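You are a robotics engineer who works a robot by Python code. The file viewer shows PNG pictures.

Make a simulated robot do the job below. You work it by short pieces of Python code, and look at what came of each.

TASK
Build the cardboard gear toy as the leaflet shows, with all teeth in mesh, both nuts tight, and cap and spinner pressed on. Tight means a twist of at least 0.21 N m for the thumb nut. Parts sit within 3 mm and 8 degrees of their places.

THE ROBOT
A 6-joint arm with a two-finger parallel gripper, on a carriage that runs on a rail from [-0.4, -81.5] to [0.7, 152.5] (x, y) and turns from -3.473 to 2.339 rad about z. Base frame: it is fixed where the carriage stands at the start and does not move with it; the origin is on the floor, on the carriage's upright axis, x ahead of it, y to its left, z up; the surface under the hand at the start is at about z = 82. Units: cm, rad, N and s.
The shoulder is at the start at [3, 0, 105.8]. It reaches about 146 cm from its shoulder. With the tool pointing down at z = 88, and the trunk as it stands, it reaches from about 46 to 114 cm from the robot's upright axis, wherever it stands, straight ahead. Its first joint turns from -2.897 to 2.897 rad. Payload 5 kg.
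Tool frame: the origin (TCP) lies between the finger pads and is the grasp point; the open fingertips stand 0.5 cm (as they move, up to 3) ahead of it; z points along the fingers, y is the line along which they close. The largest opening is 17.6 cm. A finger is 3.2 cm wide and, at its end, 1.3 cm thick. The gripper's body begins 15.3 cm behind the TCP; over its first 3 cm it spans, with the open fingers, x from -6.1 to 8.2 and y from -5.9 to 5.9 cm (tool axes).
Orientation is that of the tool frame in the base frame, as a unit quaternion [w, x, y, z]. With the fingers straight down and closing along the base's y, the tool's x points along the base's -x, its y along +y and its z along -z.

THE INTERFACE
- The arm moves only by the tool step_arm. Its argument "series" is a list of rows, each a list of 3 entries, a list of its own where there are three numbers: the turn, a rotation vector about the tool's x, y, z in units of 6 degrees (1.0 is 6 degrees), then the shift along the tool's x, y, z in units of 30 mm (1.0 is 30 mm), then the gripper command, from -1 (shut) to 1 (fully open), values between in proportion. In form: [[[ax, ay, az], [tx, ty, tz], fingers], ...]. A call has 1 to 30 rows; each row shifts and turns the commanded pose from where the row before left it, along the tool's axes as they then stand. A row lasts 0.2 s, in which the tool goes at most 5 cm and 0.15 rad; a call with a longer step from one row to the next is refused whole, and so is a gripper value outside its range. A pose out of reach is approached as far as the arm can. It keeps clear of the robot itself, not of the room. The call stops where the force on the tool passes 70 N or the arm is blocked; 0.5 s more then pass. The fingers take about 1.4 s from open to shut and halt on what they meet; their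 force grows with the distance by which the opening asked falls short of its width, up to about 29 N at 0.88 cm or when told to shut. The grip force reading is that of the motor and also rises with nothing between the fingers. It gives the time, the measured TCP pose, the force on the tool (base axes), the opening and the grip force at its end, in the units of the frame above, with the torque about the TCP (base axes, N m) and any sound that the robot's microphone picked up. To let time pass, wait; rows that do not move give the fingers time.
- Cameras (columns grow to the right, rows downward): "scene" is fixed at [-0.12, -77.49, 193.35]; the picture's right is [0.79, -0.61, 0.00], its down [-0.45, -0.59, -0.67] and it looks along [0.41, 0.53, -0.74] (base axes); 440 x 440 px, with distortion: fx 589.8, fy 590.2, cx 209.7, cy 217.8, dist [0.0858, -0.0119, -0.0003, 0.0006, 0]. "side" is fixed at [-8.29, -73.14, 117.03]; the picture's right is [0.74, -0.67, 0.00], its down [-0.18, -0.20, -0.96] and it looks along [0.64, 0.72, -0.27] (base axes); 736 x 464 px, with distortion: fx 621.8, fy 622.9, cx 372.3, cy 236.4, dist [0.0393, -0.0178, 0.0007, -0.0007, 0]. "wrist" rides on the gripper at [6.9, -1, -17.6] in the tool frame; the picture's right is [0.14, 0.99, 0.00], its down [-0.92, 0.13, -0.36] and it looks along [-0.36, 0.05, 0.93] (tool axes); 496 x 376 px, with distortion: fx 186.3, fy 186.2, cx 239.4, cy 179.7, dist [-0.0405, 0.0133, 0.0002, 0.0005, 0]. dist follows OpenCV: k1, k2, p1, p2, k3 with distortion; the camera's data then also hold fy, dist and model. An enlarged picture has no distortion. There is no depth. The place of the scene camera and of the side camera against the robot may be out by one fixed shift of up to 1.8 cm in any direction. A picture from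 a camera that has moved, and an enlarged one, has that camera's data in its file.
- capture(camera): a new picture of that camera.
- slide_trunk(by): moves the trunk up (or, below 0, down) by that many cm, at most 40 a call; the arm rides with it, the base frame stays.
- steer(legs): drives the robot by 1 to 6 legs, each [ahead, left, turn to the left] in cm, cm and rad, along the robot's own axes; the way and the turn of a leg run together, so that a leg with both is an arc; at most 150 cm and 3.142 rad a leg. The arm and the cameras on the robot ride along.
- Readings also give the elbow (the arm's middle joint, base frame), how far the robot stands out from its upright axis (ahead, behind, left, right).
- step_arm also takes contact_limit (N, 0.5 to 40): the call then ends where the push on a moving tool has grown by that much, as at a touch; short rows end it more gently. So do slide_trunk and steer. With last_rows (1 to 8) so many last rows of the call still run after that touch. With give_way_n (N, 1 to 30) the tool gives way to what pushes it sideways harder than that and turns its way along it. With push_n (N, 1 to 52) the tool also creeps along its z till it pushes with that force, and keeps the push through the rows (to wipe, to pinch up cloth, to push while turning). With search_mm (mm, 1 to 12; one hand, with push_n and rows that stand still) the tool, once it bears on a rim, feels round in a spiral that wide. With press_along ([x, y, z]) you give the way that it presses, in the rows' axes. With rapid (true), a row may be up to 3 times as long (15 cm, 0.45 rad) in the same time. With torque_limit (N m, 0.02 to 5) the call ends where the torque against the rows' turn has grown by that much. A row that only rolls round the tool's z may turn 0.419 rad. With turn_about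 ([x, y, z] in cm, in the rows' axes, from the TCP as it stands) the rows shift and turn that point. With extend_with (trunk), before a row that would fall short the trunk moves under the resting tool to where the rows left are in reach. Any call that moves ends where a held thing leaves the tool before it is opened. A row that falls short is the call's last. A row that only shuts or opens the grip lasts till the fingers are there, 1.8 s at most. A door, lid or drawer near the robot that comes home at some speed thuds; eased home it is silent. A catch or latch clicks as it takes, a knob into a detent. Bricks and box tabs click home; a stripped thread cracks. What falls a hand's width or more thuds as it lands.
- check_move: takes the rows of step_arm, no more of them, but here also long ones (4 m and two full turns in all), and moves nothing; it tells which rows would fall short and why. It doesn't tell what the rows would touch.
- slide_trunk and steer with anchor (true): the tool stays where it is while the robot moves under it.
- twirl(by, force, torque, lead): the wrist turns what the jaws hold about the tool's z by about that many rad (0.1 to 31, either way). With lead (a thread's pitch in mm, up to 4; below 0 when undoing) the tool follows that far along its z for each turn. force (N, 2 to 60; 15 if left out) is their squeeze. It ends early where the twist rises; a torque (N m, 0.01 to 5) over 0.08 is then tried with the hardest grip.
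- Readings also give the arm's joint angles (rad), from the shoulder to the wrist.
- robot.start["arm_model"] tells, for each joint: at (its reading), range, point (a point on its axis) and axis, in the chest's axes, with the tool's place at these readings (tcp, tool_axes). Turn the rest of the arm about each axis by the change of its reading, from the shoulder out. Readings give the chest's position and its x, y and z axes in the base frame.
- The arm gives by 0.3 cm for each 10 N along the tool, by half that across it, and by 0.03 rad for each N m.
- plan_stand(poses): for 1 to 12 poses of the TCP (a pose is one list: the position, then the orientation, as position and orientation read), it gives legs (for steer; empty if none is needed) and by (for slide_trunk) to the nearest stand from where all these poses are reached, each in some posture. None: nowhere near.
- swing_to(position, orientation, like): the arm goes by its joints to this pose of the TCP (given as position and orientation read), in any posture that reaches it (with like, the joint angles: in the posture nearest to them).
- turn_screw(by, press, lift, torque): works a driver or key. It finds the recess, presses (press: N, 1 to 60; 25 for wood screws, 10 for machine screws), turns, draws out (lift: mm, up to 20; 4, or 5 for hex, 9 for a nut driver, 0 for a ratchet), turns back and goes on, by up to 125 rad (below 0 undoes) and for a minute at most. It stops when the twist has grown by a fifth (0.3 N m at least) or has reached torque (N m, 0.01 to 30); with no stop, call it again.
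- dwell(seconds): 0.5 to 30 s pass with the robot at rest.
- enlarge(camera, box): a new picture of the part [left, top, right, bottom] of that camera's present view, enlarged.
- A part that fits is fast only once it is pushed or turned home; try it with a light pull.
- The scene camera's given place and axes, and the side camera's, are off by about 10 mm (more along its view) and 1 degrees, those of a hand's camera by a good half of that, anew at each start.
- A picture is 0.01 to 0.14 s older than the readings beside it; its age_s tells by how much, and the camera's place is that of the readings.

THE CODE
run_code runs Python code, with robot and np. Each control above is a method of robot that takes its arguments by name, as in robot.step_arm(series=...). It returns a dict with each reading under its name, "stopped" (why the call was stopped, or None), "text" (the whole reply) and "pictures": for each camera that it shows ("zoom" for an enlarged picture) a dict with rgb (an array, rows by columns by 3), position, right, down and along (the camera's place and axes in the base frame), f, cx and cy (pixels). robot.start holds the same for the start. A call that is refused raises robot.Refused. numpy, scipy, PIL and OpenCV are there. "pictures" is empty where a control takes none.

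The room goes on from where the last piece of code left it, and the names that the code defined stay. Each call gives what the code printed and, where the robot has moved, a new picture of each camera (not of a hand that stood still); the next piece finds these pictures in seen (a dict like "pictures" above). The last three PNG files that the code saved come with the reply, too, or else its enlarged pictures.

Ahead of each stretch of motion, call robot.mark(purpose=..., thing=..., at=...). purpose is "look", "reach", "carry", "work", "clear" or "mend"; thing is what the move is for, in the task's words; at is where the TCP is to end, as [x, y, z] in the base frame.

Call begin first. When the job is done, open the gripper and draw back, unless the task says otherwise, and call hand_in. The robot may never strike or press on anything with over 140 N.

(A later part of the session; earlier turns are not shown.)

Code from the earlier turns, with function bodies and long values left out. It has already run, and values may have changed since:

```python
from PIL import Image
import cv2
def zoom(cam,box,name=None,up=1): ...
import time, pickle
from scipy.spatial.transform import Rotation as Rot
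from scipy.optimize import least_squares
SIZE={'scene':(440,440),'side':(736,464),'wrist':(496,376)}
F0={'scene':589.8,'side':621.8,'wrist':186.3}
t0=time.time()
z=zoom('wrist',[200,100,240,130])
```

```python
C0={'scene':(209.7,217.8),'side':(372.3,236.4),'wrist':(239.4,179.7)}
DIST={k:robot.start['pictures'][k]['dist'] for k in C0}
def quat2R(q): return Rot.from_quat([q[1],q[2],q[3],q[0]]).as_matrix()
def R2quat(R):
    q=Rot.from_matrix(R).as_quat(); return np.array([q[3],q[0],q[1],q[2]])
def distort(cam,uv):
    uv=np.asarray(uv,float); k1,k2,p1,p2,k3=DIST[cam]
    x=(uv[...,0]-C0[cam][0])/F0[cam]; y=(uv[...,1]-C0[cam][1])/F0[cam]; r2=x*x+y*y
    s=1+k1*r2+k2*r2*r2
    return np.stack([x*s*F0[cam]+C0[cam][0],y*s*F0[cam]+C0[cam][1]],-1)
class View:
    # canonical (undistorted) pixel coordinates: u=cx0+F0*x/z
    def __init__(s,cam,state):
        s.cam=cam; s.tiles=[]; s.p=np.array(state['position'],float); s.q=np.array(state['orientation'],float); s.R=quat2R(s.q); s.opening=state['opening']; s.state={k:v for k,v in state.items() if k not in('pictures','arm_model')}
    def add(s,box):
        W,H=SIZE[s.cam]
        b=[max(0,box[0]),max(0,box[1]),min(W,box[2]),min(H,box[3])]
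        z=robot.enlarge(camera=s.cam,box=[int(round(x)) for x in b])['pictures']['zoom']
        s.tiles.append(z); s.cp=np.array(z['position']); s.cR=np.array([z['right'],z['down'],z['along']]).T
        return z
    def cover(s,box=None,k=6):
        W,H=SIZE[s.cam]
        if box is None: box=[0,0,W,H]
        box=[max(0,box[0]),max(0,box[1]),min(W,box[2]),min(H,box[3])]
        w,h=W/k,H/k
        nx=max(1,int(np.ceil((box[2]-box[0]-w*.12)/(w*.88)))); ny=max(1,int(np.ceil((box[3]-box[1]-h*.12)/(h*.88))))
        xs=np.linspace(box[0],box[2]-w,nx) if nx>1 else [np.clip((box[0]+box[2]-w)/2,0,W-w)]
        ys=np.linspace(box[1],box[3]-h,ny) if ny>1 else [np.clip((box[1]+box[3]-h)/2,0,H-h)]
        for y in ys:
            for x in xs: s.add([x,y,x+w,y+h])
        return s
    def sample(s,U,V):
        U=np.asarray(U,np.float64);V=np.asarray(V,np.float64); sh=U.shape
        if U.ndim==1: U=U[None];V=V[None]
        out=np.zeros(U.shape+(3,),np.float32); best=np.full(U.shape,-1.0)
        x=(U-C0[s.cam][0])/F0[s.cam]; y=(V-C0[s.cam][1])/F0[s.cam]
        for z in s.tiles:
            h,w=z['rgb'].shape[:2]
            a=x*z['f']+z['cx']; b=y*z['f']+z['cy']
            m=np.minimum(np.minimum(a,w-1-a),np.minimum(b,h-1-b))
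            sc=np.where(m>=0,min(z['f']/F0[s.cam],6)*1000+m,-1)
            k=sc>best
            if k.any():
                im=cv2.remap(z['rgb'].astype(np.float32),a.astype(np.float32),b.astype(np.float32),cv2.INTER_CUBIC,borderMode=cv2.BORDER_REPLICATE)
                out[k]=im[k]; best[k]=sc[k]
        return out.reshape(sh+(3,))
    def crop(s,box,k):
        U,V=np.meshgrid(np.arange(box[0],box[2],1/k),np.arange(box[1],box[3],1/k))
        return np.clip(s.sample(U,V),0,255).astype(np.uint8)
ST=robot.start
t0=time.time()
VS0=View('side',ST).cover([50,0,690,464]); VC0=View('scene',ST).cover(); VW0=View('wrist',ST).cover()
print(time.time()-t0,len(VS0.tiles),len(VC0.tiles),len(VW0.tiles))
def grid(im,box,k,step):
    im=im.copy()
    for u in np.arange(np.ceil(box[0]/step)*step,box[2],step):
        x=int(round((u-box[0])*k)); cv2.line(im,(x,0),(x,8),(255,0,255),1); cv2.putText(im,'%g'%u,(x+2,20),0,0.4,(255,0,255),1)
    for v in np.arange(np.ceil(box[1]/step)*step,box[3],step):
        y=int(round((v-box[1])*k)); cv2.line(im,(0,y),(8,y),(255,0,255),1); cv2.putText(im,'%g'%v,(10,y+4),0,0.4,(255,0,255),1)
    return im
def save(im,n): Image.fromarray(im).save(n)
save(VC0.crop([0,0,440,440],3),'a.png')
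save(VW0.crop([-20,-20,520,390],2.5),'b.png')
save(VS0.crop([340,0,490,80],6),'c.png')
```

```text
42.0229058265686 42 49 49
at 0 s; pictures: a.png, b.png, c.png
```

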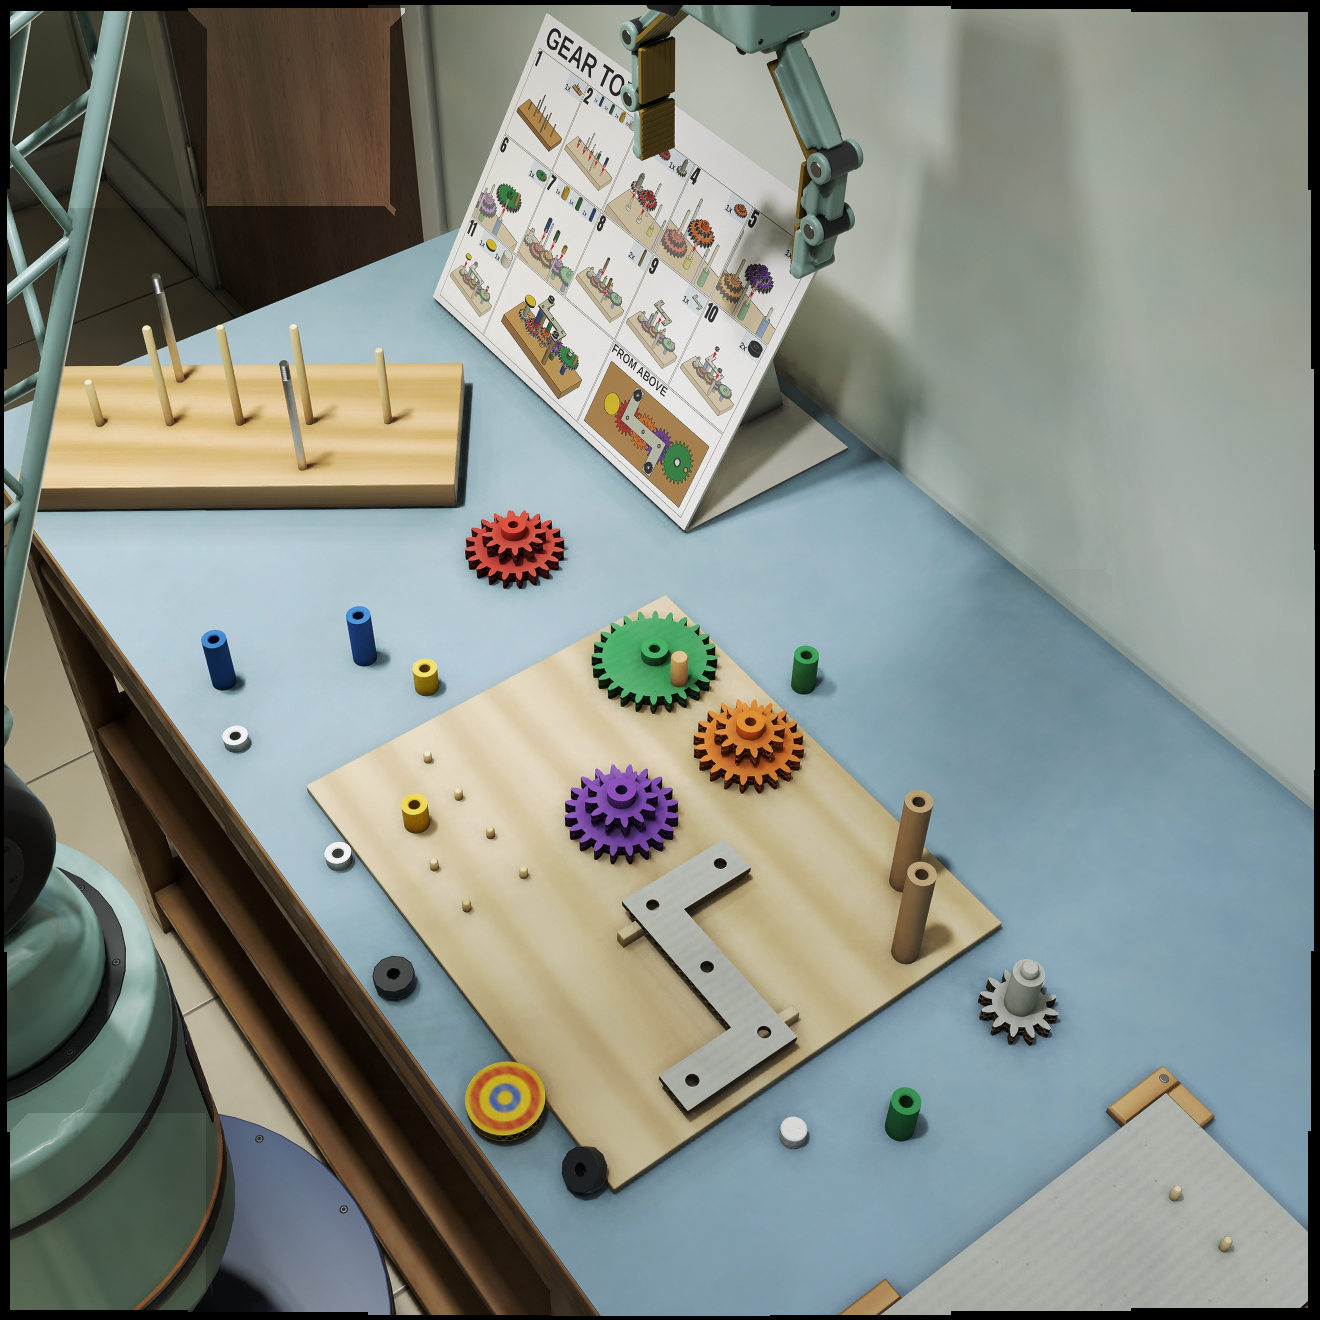

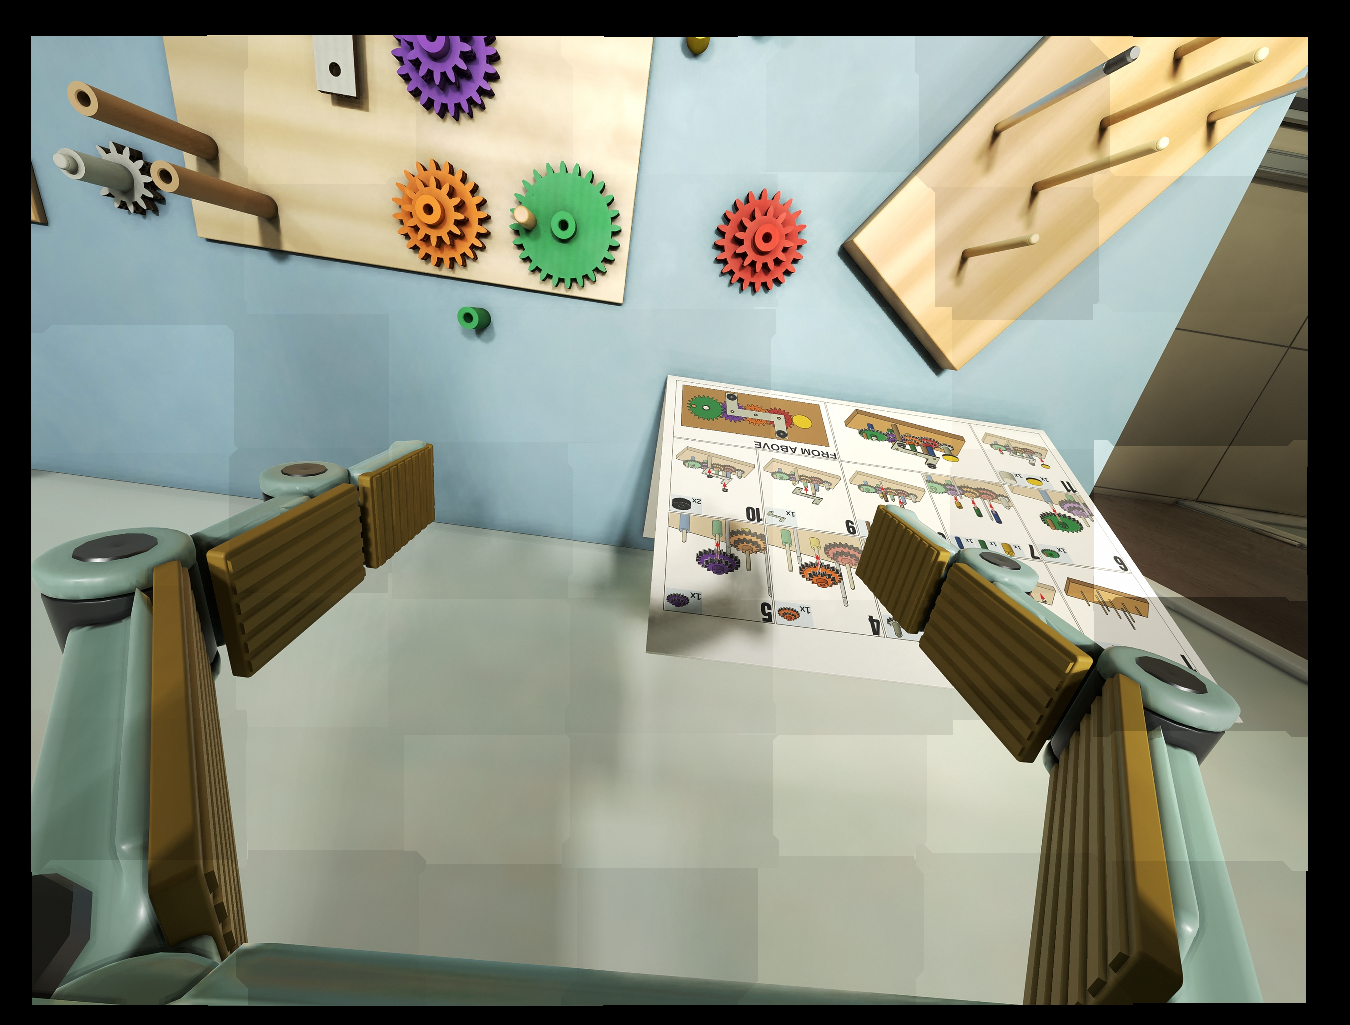

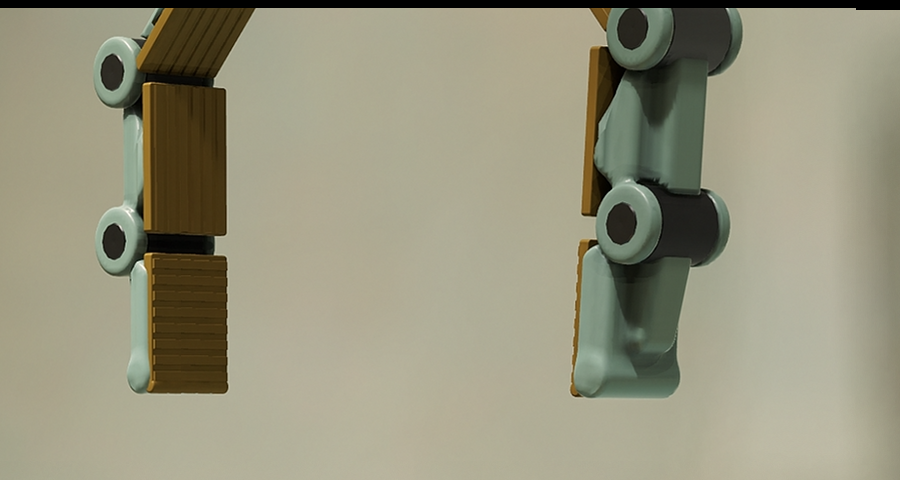

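```python
save(VS0.crop([50,140,370,440],4),'a.png')
save(VS0.crop([340,220,670,440],4),'b.png')
```

```text
at 0 s; pictures: a.png, b.png
```

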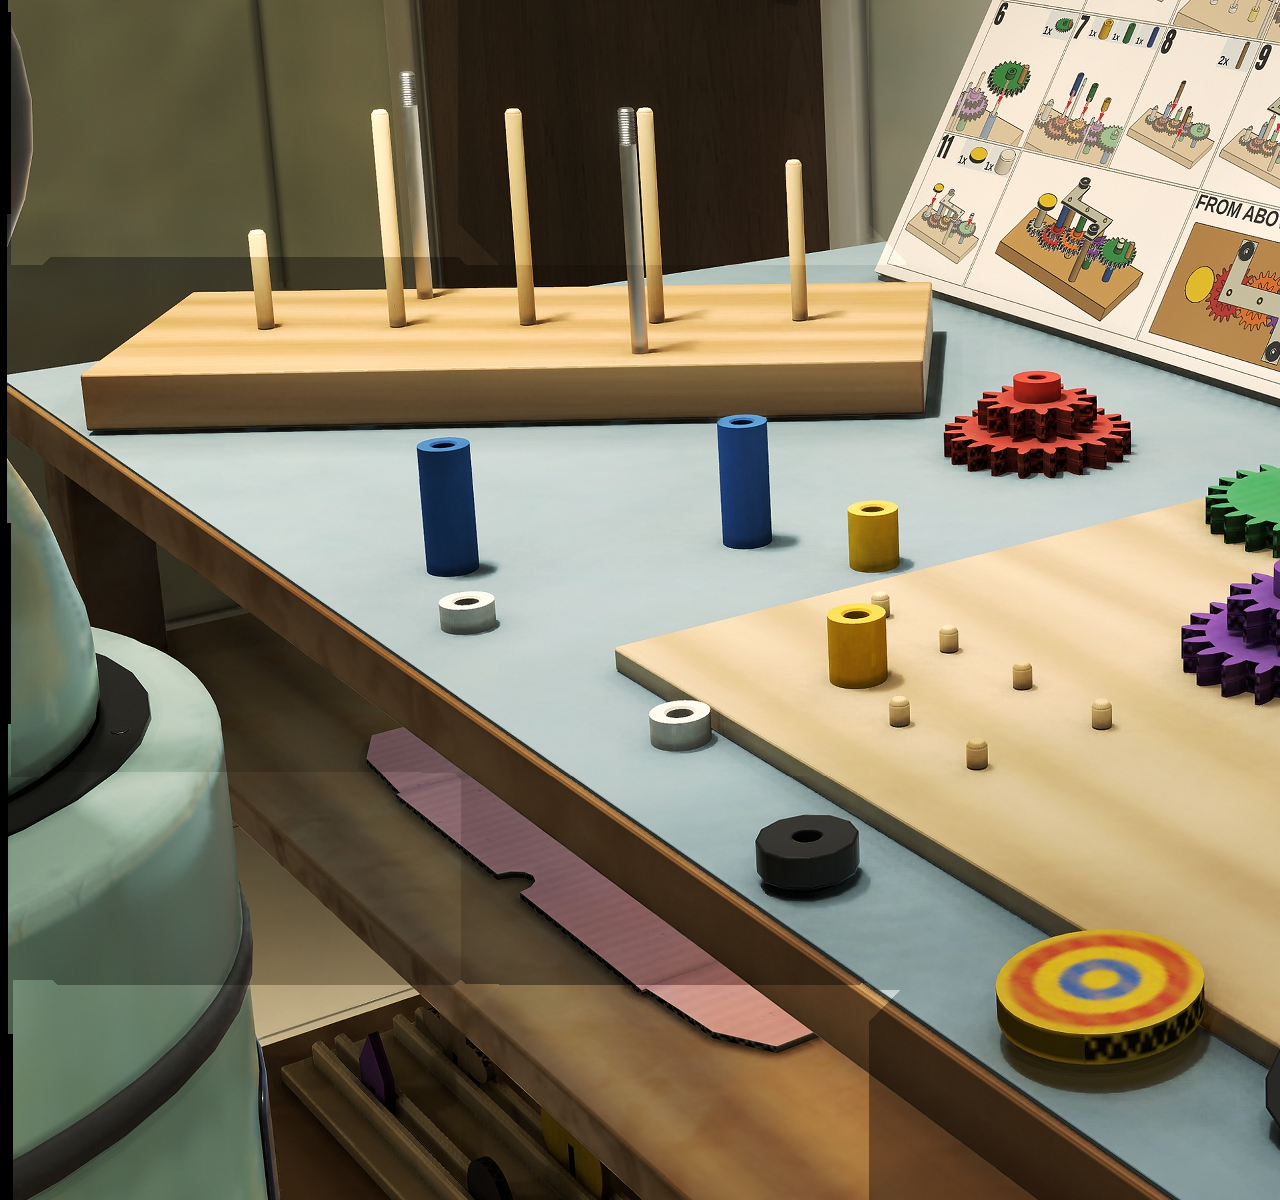

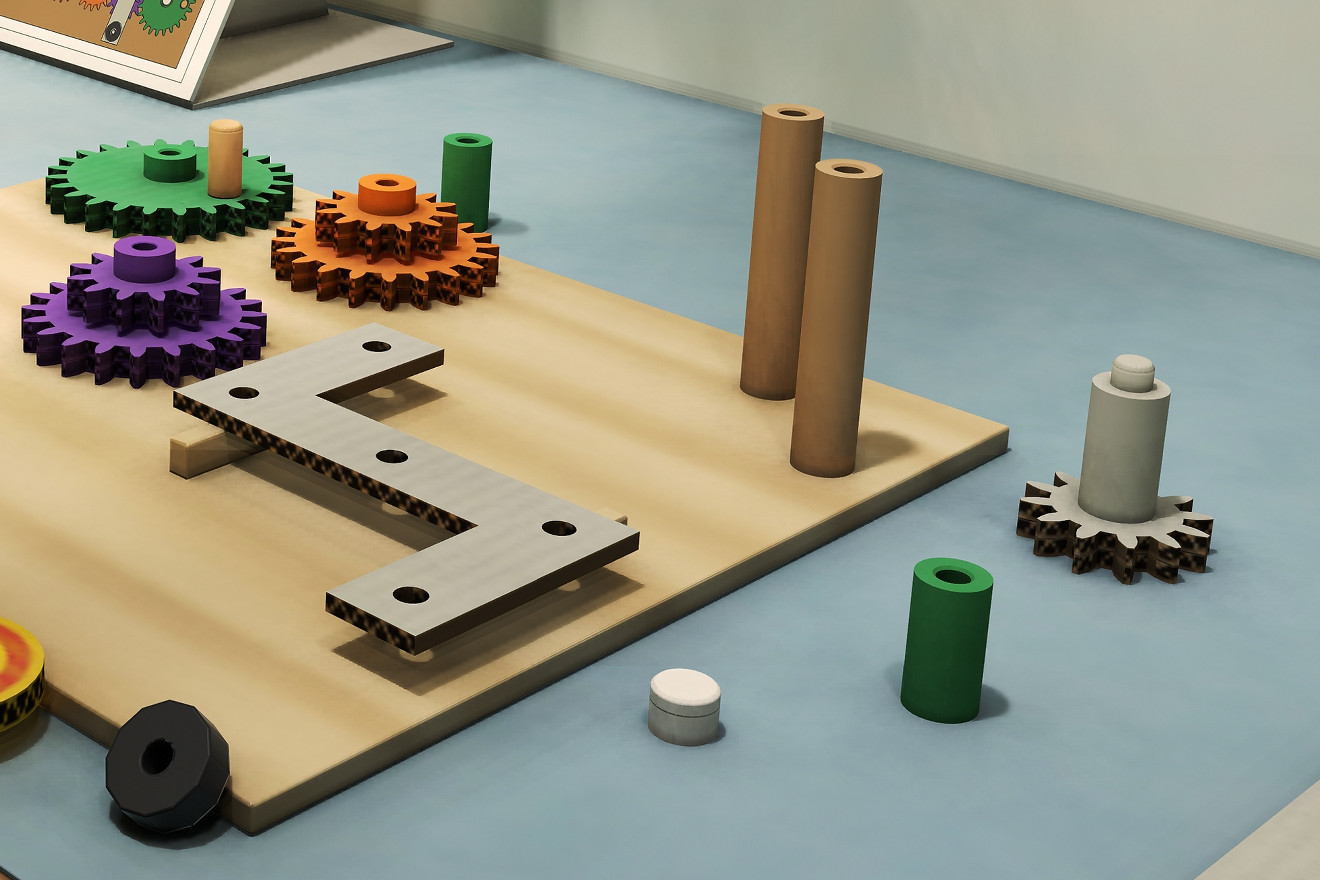

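```python
sc=lambda x,y:(x/3,y/3); sa=lambda x,y:(50+x/4,140+y/4); sb=lambda x,y:(340+x/4,220+y/4); w0=lambda x,y:(-20+x/2.5,-20+y/2.5)
O={
'red':dict(c=sc(513.5,524),s=sa(1037,377),w=w0(767,238)),
'ggear':dict(c=sc(654,648.5),s=sb(169.5,152),w=w0(563,225)),
'orange':dict(c=sc(750.5,722),s=sb(387,182.5),w=w0(427.5,209)),
'purple':dict(c=sc(621.5,790),s=sb(143.5,246)),
'g1':dict(c=sc(806.5,655),s=sb(467.5,140),w=w0(468,317.5)),
'g2':dict(c=sc(905.5,1101.5),s=sb(953,575)),
'tA':dict(c=sc(918.5,802),s=sb(793,112),w=w0(165,176)),
'tB':dict(c=sc(922,874),s=sb(848.5,169),w=w0(83,99)),
'b1':dict(c=sc(213.5,639.5),s=sa(443,444.5)),
'b2':dict(c=sc(358,615.5),s=sa(742,421.5)),
'y1':dict(c=sc(424.5,668),s=sa(873,508.5)),
'y2':dict(c=sc(414.5,804.5),s=sa(856.5,613)),
'w1':dict(c=sc(235,736),s=sa(467,601)),
'w2':dict(c=sc(338,853),s=sa(679.5,712.5)),
'n1':dict(c=sc(393.5,973.5),s=sa(807,836)),
'n2':dict(c=sc(580,1169),s=sb(157,756)),
'spin':dict(c=sc(505,1098),s=sa(1100,979)),
'cap':dict(c=sc(793.5,1129),s=sb(685,684)),
'pin':dict(c=sc(1030,968),s=sb(1133,362),w=w0(61,159)),
'h1':dict(c=sc(720,863),s=sb(376.5,346),w=w0(335,69)),
'h2':dict(c=sc(652.5,905),s=sb(244,392.5)),
'h3':dict(c=sc(707,967),s=sb(391.5,456.5)),
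'h4':dict(c=sc(764,1032),s=sb(559,528)),
'h5':dict(c=sc(692.5,1080),s=sb(411,595)),
'P1':dict(c=sc(88.5,382),s=sa(257,231)),
'P2':dict(c=sc(147,328),s=sa(379.5,110.5)),
'P3':dict(c=sc(220,327),s=sa(513,109.5),w=w0(1263,52)),
'P4':dict(c=sc(294,326),s=sa(645,108.5),w=w0(1164,143)),
'P5':dict(c=sc(379.5,350),s=sa(793.5,160.5),w=w0(1034,239)),
'RA':dict(c=sc(156,276),s=sa(407,72)),
'RB':dict(c=sc(284,363),s=sa(626,108),w=w0(1134,52)),
'K1':dict(c=sc(307,787),s=sa(616,648)),
'K2':dict(c=sc(666,595.5),w=w0(622.5,303)),
'K3':dict(c=sc(1001,923),s=sb(1009,427),w=w0(197,236)),
'K4':dict(c=sc(615,1188),s=sb(252,806)),
'B1':dict(c=sc(463.5,364),s=sa(931,282),w=w0(955,370)),
'B2':dict(c=sc(455,485),s=sa(923,362),w=w0(851,240)),
'P5b':dict(c=sc(388,421),s=sa(799.5,318),w=w0(964,255)),
'P4b':dict(c=sc(309.5,422),s=sa(656.5,320),w=w0(1035,190)),
'P3b':dict(c=sc(239.5,423),s=sa(528,322),w=w0(1104,125)),
'RBb':dict(c=sc(303,467),s=sa(640.5,351),w=w0(997,130)),
}
# camera models
WP0=np.array([6.9,-1,-17.6])
pw=robot.start['pictures']['wrist']; R0=quat2R(ST['orientation'])
def ortho(M):
    u,_,vt=np.linalg.svd(M); return u@vt
WRn=ortho(R0.T@VW0.cR); WPn=R0.T@(VW0.cp-np.array(ST['position']))
print(WRn,WPn)
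NOM={'scene':(VC0.cp,ortho(VC0.cR)),'side':(VS0.cp,ortho(VS0.cR)),'wrist':(WPn,WRn)}
CAL={k:np.zeros(6) for k in NOM}
def campose(v,cal=None):
    cal=CAL if cal is None else cal
    p,R=NOM[v.cam]; c=cal[v.cam]
    p=p+c[:3]; R=R@Rot.from_rotvec(c[3:]).as_matrix()
    if v.cam=='wrist': return v.p+v.R@p, v.R@R
    return p,R
def proj(v,X,cp=None):
    p,R=campose(v) if cp is None else cp
    Y=(np.asarray(X,float)-p)@R
    return Y[...,:2]/Y[...,2:3]*F0[v.cam]+np.array(C0[v.cam])
def ray(v,uv,cp=None):
    p,R=campose(v) if cp is None else cp
    d=R@np.array([(uv[0]-C0[v.cam][0])/F0[v.cam],(uv[1]-C0[v.cam][1])/F0[v.cam],1]); return p,d/np.linalg.norm(d)
def onz(v,uv,z):
    p,d=ray(v,uv); return p+d*(z-p[2])/d[2]
def tri(obs):
    A=np.zeros((3,3));b=np.zeros(3)
    for v,uv in obs:
        p,d=ray(v,uv); M=np.eye(3)-np.outer(d,d); A+=M;b+=M@p
    return np.linalg.solve(A,b)
VV={'c':VC0,'s':VS0,'w':VW0}
names=list(O); X0=np.array([tri([(VV[k],uv) for k,uv in O[n].items()]) for n in names])
def res(x):
    cal={'scene':x[:6],'side':x[6:12],'wrist':x[12:18]}; X=dict(zip(names,x[18:].reshape(-1,3)))
    cps={k:campose(v,cal) for k,v in VV.items()}
    r=[]
    for n in names:
        for k,uv in O[n].items(): r+=list((proj(VV[k],X[n],cps[k])-uv)/0.3)
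    r+=list(x[:3]/1.3)+list(x[3:6]/0.017)+list(x[6:9]/1.3)+list(x[9:12]/0.017)+list(x[12:15]/0.4)+list(x[15:18]/0.008)
    for a in['P3','P4','P5','RB']: r+=list((X[a]-X[a+'b'])[:2]/0.05)
    for g in (['K1','K2','K3','K4'],['h1','h2','h3','h4','h5'],['B1','B2','P3b','P4b','P5b','RBb'],['b1','b2'],['g1','g2'],['w1','w2'],['P2','P3','P4']):
        zz=np.array([X[a][2] for a in g]); r+=list((zz-zz.mean())/0.03)
    return np.array(r)
s=least_squares(res,np.r_[np.zeros(18),X0.ravel()],loss='soft_l1')
CAL={'scene':s.x[:6],'side':s.x[6:12],'wrist':s.x[12:18]}; print(CAL,s.cost)
PT=dict(zip(names,s.x[18:].reshape(-1,3)))
for n in names: print(n,PT[n].round(2),[np.round(proj(VV[k],PT[n])-uv,1).tolist() for k,uv in O[n].items()])
```

```text
[[ 0.138 -0.922 -0.361]
 [ 0.99   0.129  0.049]
 [ 0.001 -0.364  0.931]] [  7.063  -1.024 -17.676]
{'scene': array([-0.201,  0.638,  0.431, -0.009, -0.005, -0.013]), 'side': array([-0.189,  0.181, -0.546,  0.004,  0.005, -0.011]), 'wrist': array([-0.037, -0.072, -0.009,  0.014, -0.002, -0.002])} 17.940626440987522
red [58.09 17.77 85.95] [[-0.1, 0.1], [-0.1, -0.1], [-0.1, 0.1]]
ggear [59.49 -0.75 85.46] [[0.1, 0.0], [-0.0, -0.0], [0.0, -0.0]]
orange [ 60.11 -12.34  86.89] [[-0.0, -0.0], [0.1, 0.0], [0.0, -0.0]]
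purple [ 48.01 -11.71  86.91] [[-0.1, -0.0], [0.1, 0.0]]
g1 [68.63 -9.13 86.18] [[-0.1, -0.0], [-0.1, -0.1], [-0.3, 0.1]]
g2 [ 48.19 -43.33  86.2 ] [[0.1, -0.1], [-0.1, 0.2]]
tA [ 61.54 -28.9   93.19] [[0.2, -0.1], [-0.1, 0.1], [-0.0, -0.1]]
tB [ 57.5  -33.59  93.21] [[0.1, -0.0], [0.1, -0.1], [0.2, -0.2]]
b1 [30.27 19.62 87.59] [[0.1, -0.0], [-0.0, 0.0]]
b2 [41.01 14.98 87.59] [[0.1, 0.0], [-0.1, -0.0]]
y1 [43.48  9.17 84.76] [[0.1, 0.0], [-0.1, -0.0]]
y2 [35.11 -2.79 85.72] [[-0.0, -0.0], [0.0, 0.0]]
w1 [27.98 13.13 83.37] [[0.1, -0.0], [-0.1, 0.0]]
w2 [28.78 -1.63 83.37] [[-0.0, 0.0], [0.0, -0.0]]
n1 [ 26.54 -13.38  83.8 ] [[0.0, 0.0], [-0.0, -0.0]]
n2 [ 28.55 -33.54  84.12] [[0.1, 0.0], [-0.0, -0.0]]
spin [ 27.42 -26.39  84.18] [[0.1, 0.0], [-0.0, -0.0]]
cap [ 41.82 -39.57  83.75] [[-0.1, -0.0], [0.1, 0.0]]
pin [ 60.91 -41.65  88.36] [[-0.1, -0.1], [-0.1, 0.1], [-0.4, 0.2]]
h1 [ 50.68 -20.49  85.11] [[0.0, 0.2], [-0.0, -0.0], [0.1, 0.0]]
h2 [ 44.44 -20.43  85.1 ] [[0.1, 0.0], [-0.0, -0.0]]
h3 [ 44.38 -26.87  85.1 ] [[-0.1, 0.0], [0.0, -0.0]]
h4 [ 44.35 -33.3   85.1 ] [[0.0, 0.0], [-0.0, -0.0]]
h5 [ 38.11 -33.24  85.1 ] [[-0.1, 0.1], [0.0, -0.1]]
P1 [35.15 51.83 90.34] [[0.0, -0.0], [-0.0, -0.0]]
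P2 [40.37 48.06 96.38] [[-0.1, 0.0], [0.0, -0.1]]
P3 [45.59 44.4  96.39] [[-0.1, 0.0], [-0.2, -0.1], [-0.0, 0.3]]
P4 [50.89 40.69 96.39] [[-0.1, 0.0], [-0.0, -0.1], [-0.1, 0.1]]
P5 [56.76 36.43 93.66] [[-0.0, 0.1], [0.1, -0.0], [0.1, 0.0]]
RA [43.99 53.08 97.39] [[0.1, -0.0], [-0.0, -0.0]]
RB [47.22 35.58 97.4 ] [[-0.0, -0.1], [-0.1, -0.1], [-0.1, 0.1]]
K1 [30.08  5.37 83.24] [[-0.0, -0.1], [0.0, 0.1]]
K2 [65.21  5.19 83.23] [[-0.3, -0.2], [-0.3, 0.1]]
K3 [ 64.91 -35.99  83.24] [[0.1, 0.1], [-0.0, 0.0], [0.1, -0.0]]
K4 [ 29.79 -35.62  83.23] [[-0.3, 0.1], [0.1, -0.1]]
B1 [66.83 39.29 85.36] [[-0.2, 0.1], [0.2, -0.1], [0.0, 0.0]]
B2 [57.03 25.58 85.35] [[-0.1, -0.1], [0.1, -0.5], [-0.1, -0.1]]
P5b [56.76 36.43 85.37] [[0.1, 0.1], [0.2, 0.3], [0.5, -0.1]]
P4b [50.9  40.69 85.36] [[0.2, -0.1], [0.2, 0.3], [0.3, -0.4]]
P3b [45.61 44.42 85.37] [[0.1, -0.2], [-0.0, 0.3], [-0.1, -0.4]]
RBb [47.24 35.58 85.37] [[-0.0, 0.1], [0.0, 0.2], [0.1, -0.1]]
at 0 s; pictures: none, as the robot has not moved
```

```python
from scipy.interpolate import CubicSpline, PchipInterpolator
RD=np.array([[-1,0,0],[0,1,0],[0,0,-1.]])
def Rz(deg): return Rot.from_euler('z',deg,degrees=True).as_matrix()
def down(psi): return Rz(psi)@RD
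def yaw_of(R): return np.degrees(np.arctan2(-R[0,1],R[1,1]))
def gcmd(w): return float(np.clip(w/17.6*2-1,-1,1))
AM=robot.start['arm_model']
sh=np.array(AM['point'][1]); el=np.array(AM['point'][3]); wr=np.array(AM['point'][5])
L1=np.linalg.norm(el-sh); L2=np.linalg.norm(wr-el); 
a0=np.arccos((el-sh)@(wr-el)/L1/L2)-AM['at'][3]
dmin=np.sqrt(L1**2+L2**2+2*L1*L2*np.cos(a0+2.5656)); print(L1,L2,a0,dmin)
for z in(85.5,87,88,90,95,100): print(z,3+np.sqrt(dmin**2-(z+33.3-105.8)**2))
print(ST['position'],ST['orientation'],type(ST['position']))
for n,z in(('w1',85.5),('w2',85.5),('y2',87),('b1',88),('y1',86),('b2',88),('n1',85.6)):
    print(n,robot.plan_stand(poses=[[*PT[n][:2],z,*R2quat(down(54.5))],[*PT['P1'][:2],88.5,*R2quat(down(54.5))]])['text'])
```

```text
65.11302865018644 47.25579541177992 -0.1645823704700533 43.93990597996433
85.5 44.972792824973
87 44.47849246932807
88 44.115268909835734
90 43.304656524130124
95 40.74208973451396
100 37.2704732609298
[73.92, 9.4, 116.24] [-0.001, 0.001, 1.0, 0.0] <class 'list'>
w1 legs: [[-0.11, -22.97, 0.0]]
by: 10.0
w2 legs: [[0.4, 82.02, 0.0]]
by: 0.0
y2 legs: [[0.11, 23.05, 0.0], [0.0, 0.0, 0.262]]
by: 0.0
b1 legs: [[-0.07, -15.0, 0.0]]
by: 10.0
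y1 legs: [[-0.04, -7.97, 0.0]]
by: 10.0
b2 legs: [[-0.03, -6.95, 0.0]]
by: 10.0
n1 legs: [[0.11, 22.03, 0.0], [0.0, 0.0, 0.262]]
by: 0.0
at 0 s; pictures: scene, wrist, side
```

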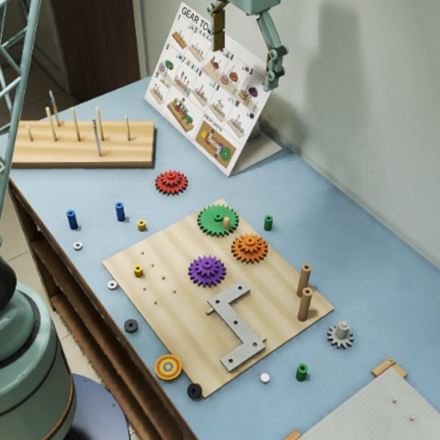

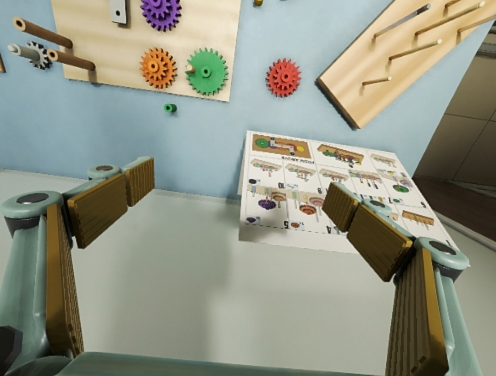

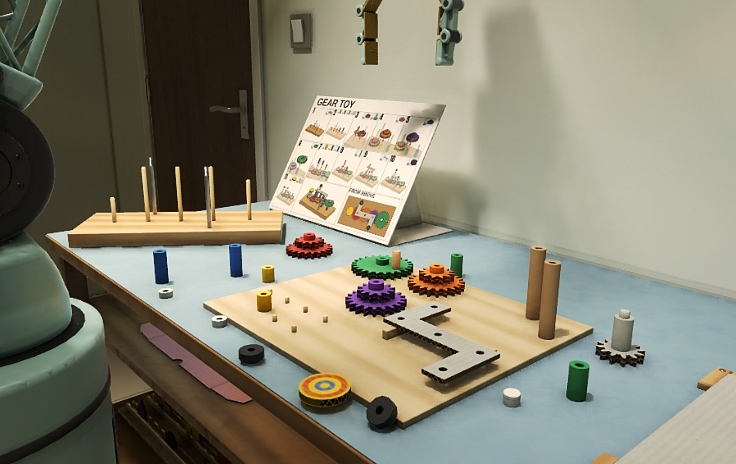

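```python
S=dict(ST); GRIP=1.0; LOG=[]
CMD=[np.array(ST['position'],float),quat2R(ST['orientation'])]
def upd(r,quiet=False):
    global S
    S=r; LOG.append({k:v for k,v in r.items() if k!='pictures'})
    if not quiet:
        R=quat2R(r['orientation'])
        print('t',r['t'],'p',r['position'],'yaw %.2f'%yaw_of(R),'zax',R[:,2].round(4),'F',r['force'],'T',r['wrist_torque'],'open',r['opening'],'ff',r['finger_force'],'stop',r['stopped'])
        known=('t:','position:','orientation:','force:','wrist_torque:','opening:','finger_force:','joint angles:','elbow:','trunk travel','robot x, y','stands out','chest ')
        for l in r['text'].split('\n'):
            if l.strip() and not l.startswith(known): print('  >',l)
    return r
def pose(): return np.array(S['position'],float),quat2R(S['orientation'])
def rows_from(poses,grips,start):
    p,R=start; rows=[]
    for (p2,R2),g in zip(poses,grips):
        rv=Rot.from_matrix(R.T@R2).as_rotvec()/np.radians(6); t=R.T@(p2-p)/3.0
        rows.append([[float(a) for a in rv],[float(a) for a in t],float(g)]); p,R=p2,R2
    return rows
def path(way,start,vmax=4.2,wmax=0.135,acc=1.3,vend=None):
    # way: list of (p,R); smooth curve through them, eased at both ends
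    P=np.array([start[0]]+[w[0] for w in way],float); Rs=[start[1]]+[w[1] for w in way]
    rv=[np.zeros(3)]
    for i in range(1,len(Rs)):
        v=Rot.from_matrix(Rs[i]@Rs[0].T).as_rotvec(); n=np.linalg.norm(v)
        if n>1e-6:
            alt=v*(1-2*np.pi/n)
            if np.linalg.norm(alt-rv[-1])<np.linalg.norm(v-rv[-1]): v=alt
        rv.append(v)
    rv=np.array(rv)
    d=np.maximum(np.linalg.norm(np.diff(P,axis=0),axis=1),np.linalg.norm(np.diff(rv,axis=0),axis=1)*vmax/wmax)+1e-6
    u=np.r_[0,np.cumsum(d)]
    fp=PchipInterpolator(u,P); fr=PchipInterpolator(u,rv)
    uu=np.linspace(0,u[-1],1500)
    ds=np.maximum(np.linalg.norm(np.diff(fp(uu),axis=0),axis=1),np.linalg.norm(np.diff(fr(uu),axis=0),axis=1)*vmax/wmax)+1e-9
    s=np.r_[0,np.cumsum(ds)]; sm=(s[1:]+s[:-1])/2
    v=np.minimum(vmax,np.minimum(np.sqrt(2*acc*sm),np.sqrt(2*(vend or acc)*(s[-1]-sm))))
    T=np.r_[0,np.cumsum(ds/v)]; n=max(1,int(np.ceil(T[-1])))
    ui=np.interp(np.linspace(0,T[-1],n+1)[1:],T,uu)
    return [(fp(a),Rot.from_rotvec(fr(a)).as_matrix()@Rs[0]) for a in ui]
def go(way,w=None,grow=0,start=None,hold=0,check=False,quiet=False,vmax=4.2,wmax=0.135,acc=1.3,vend=None,**kw):
    global GRIP,CMD
    st=start or pose()
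    way=[(np.array(p,float),down(R) if np.isscalar(R) else R) for p,R in way]
    ps=path(way,st,vmax,wmax,acc,vend); ps+= [ps[-1]]*hold
    g=GRIP if w is None else gcmd(w)
    gs=[GRIP if i<grow else g for i in range(len(ps))]
    rows=rows_from(ps,gs,st)
    if check:
        print(len(rows),robot.check_move(series=rows[:30])['text']); return ps
    for i in range(0,len(rows),30):
        r=robot.step_arm(series=rows[i:i+30],**kw); GRIP=rows[i:i+30][-1][2]
        if r['stopped'] or i+30>=len(rows): break
        upd(r,True)
    upd(r,quiet); CMD=list(ps[-1])
    if not quiet: print('  rows',len(rows),'err',(pose()[0]-CMD[0]).round(3),Rot.from_matrix(pose()[1]@CMD[1].T).as_rotvec().round(4))
    return r
tgt=[PT['g1'][0],PT['g1'][1],93.5]
go([([70,-6,100],45),(tgt,50)],w=4.5,check=True)
robot.mark(purpose='reach',thing='green spacer',at=[tgt[0],tgt[1],87.0])
r=go([([70,-6,100],45),(tgt,50)],w=4.5)
print(r['text'])
print({a:b for a,b in r['pictures']['wrist'].items() if a!='rgb'})
```

```text
12 every row is in reach
t 2.9 p [68.83, -9.01, 93.6] yaw 50.05 zax [ 0.  0. -1.] F [0.1, 0.2, 0.3] T [-0.01, 0.04, 0.01] open 4.43 ff 0.1 stop None
  > joints allow a turn about the tool's z of: [4.014, -1.92]
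  rows 12 err [0.205 0.121 0.1  ] [ 0.    -0.     0.001]
t: 2.9
position: [68.83, -9.01, 93.6]
orientation: [0.0, -0.423, 0.906, 0.0]
force: [0.1, 0.2, 0.3]
wrist_torque: [-0.01, 0.04, 0.01]
opening: 4.43
finger_force: 0.1
joint angles: [0.138, 0.482, 0.0, 2.002, 0.0, 0.658, -1.012]
elbow: [36.6, -4.91, 161.45]
joints allow a turn about the tool's z of: [4.014, -1.92]
trunk travel left (down, up): [-2.5, 32.5]
robot x, y, heading: [0.02, 0.33, 0.002]
stands out: [75.9, 24.7, 175.6, 104.5]
chest position: [0.0, 0.01, 105.74]
chest axes: [[1.0, 0.0, 0.0], [0.0, 1.0, 0.0], [0.0, 0.0, 1.0]]
Traceback (most recent call last):
  File "code11", line 64, in <module>
    print({a:b for a,b in r['pictures']['wrist'].items() if a!='rgb'})
                          ~~~~~~~~~~~~~^^^^^^^^^
KeyError: 'wrist'
at 3 s; pictures: scene, wrist, side
```

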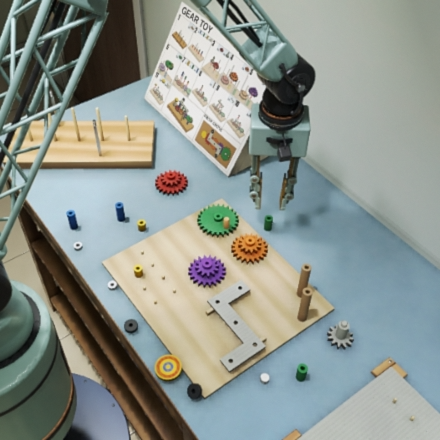

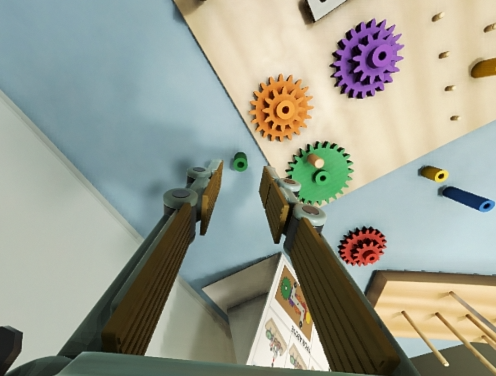

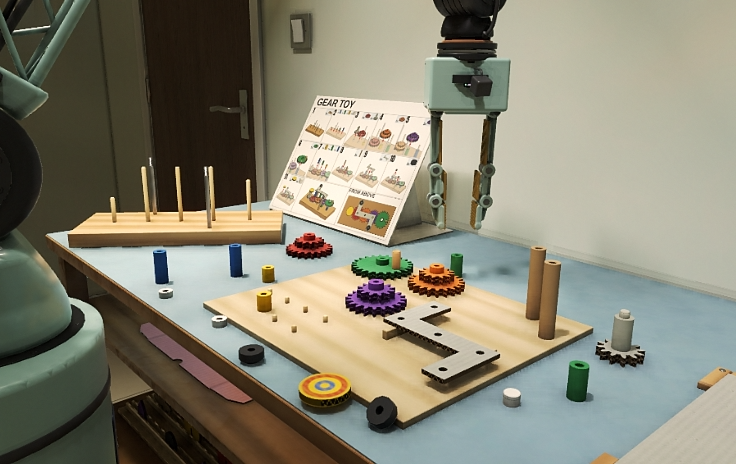

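```python
VW1=View('wrist',S).cover(); VS1=View('side',S).cover([410,40,530,280]); VC1=View('scene',S).cover([240,100,320,240])
p,R=pose(); print(R.T@(VW1.cp-p), VW1.cp, VW1.cR)
print(Rot.from_matrix(ortho(R.T@VW1.cR)@WRn.T).as_rotvec())
print(repr(VW0.cp),VW0.cR.tolist())
for i in range(3):
    r=robot.capture(camera='wrist'); print(r.get('position'),r['pictures']['wrist']['position'],r['pictures']['wrist']['along'].tolist())
save(VW1.crop([150,0,510,376],3.3),'a.png')
save(np.hstack([VS1.crop([410,140,510,280],6),VC1.crop([235,120,315,260],6)]),'b.png')
```

```text
[  6.967  -0.917 -17.63 ] [ 65.06 -14.94 111.23] [[-0.848  0.494  0.192]
 [ 0.53   0.79   0.307]
 [ 0.     0.362 -0.932]]
[-0.001  0.002  0.   ]
array([ 66.89,   8.39, 133.93]) [[-0.1365, 0.9234, 0.3588], [0.9906, 0.1276, 0.0484], [-0.0011, 0.362, -0.9321]]
None [ 65.06 -14.94 111.23] [0.1916, 0.3071, -0.9321]
None [ 65.06 -14.94 111.23] [0.1916, 0.3071, -0.9321]
None [ 65.06 -14.94 111.23] [0.1916, 0.3071, -0.9321]
at 3 s; pictures: a.png, b.png
```

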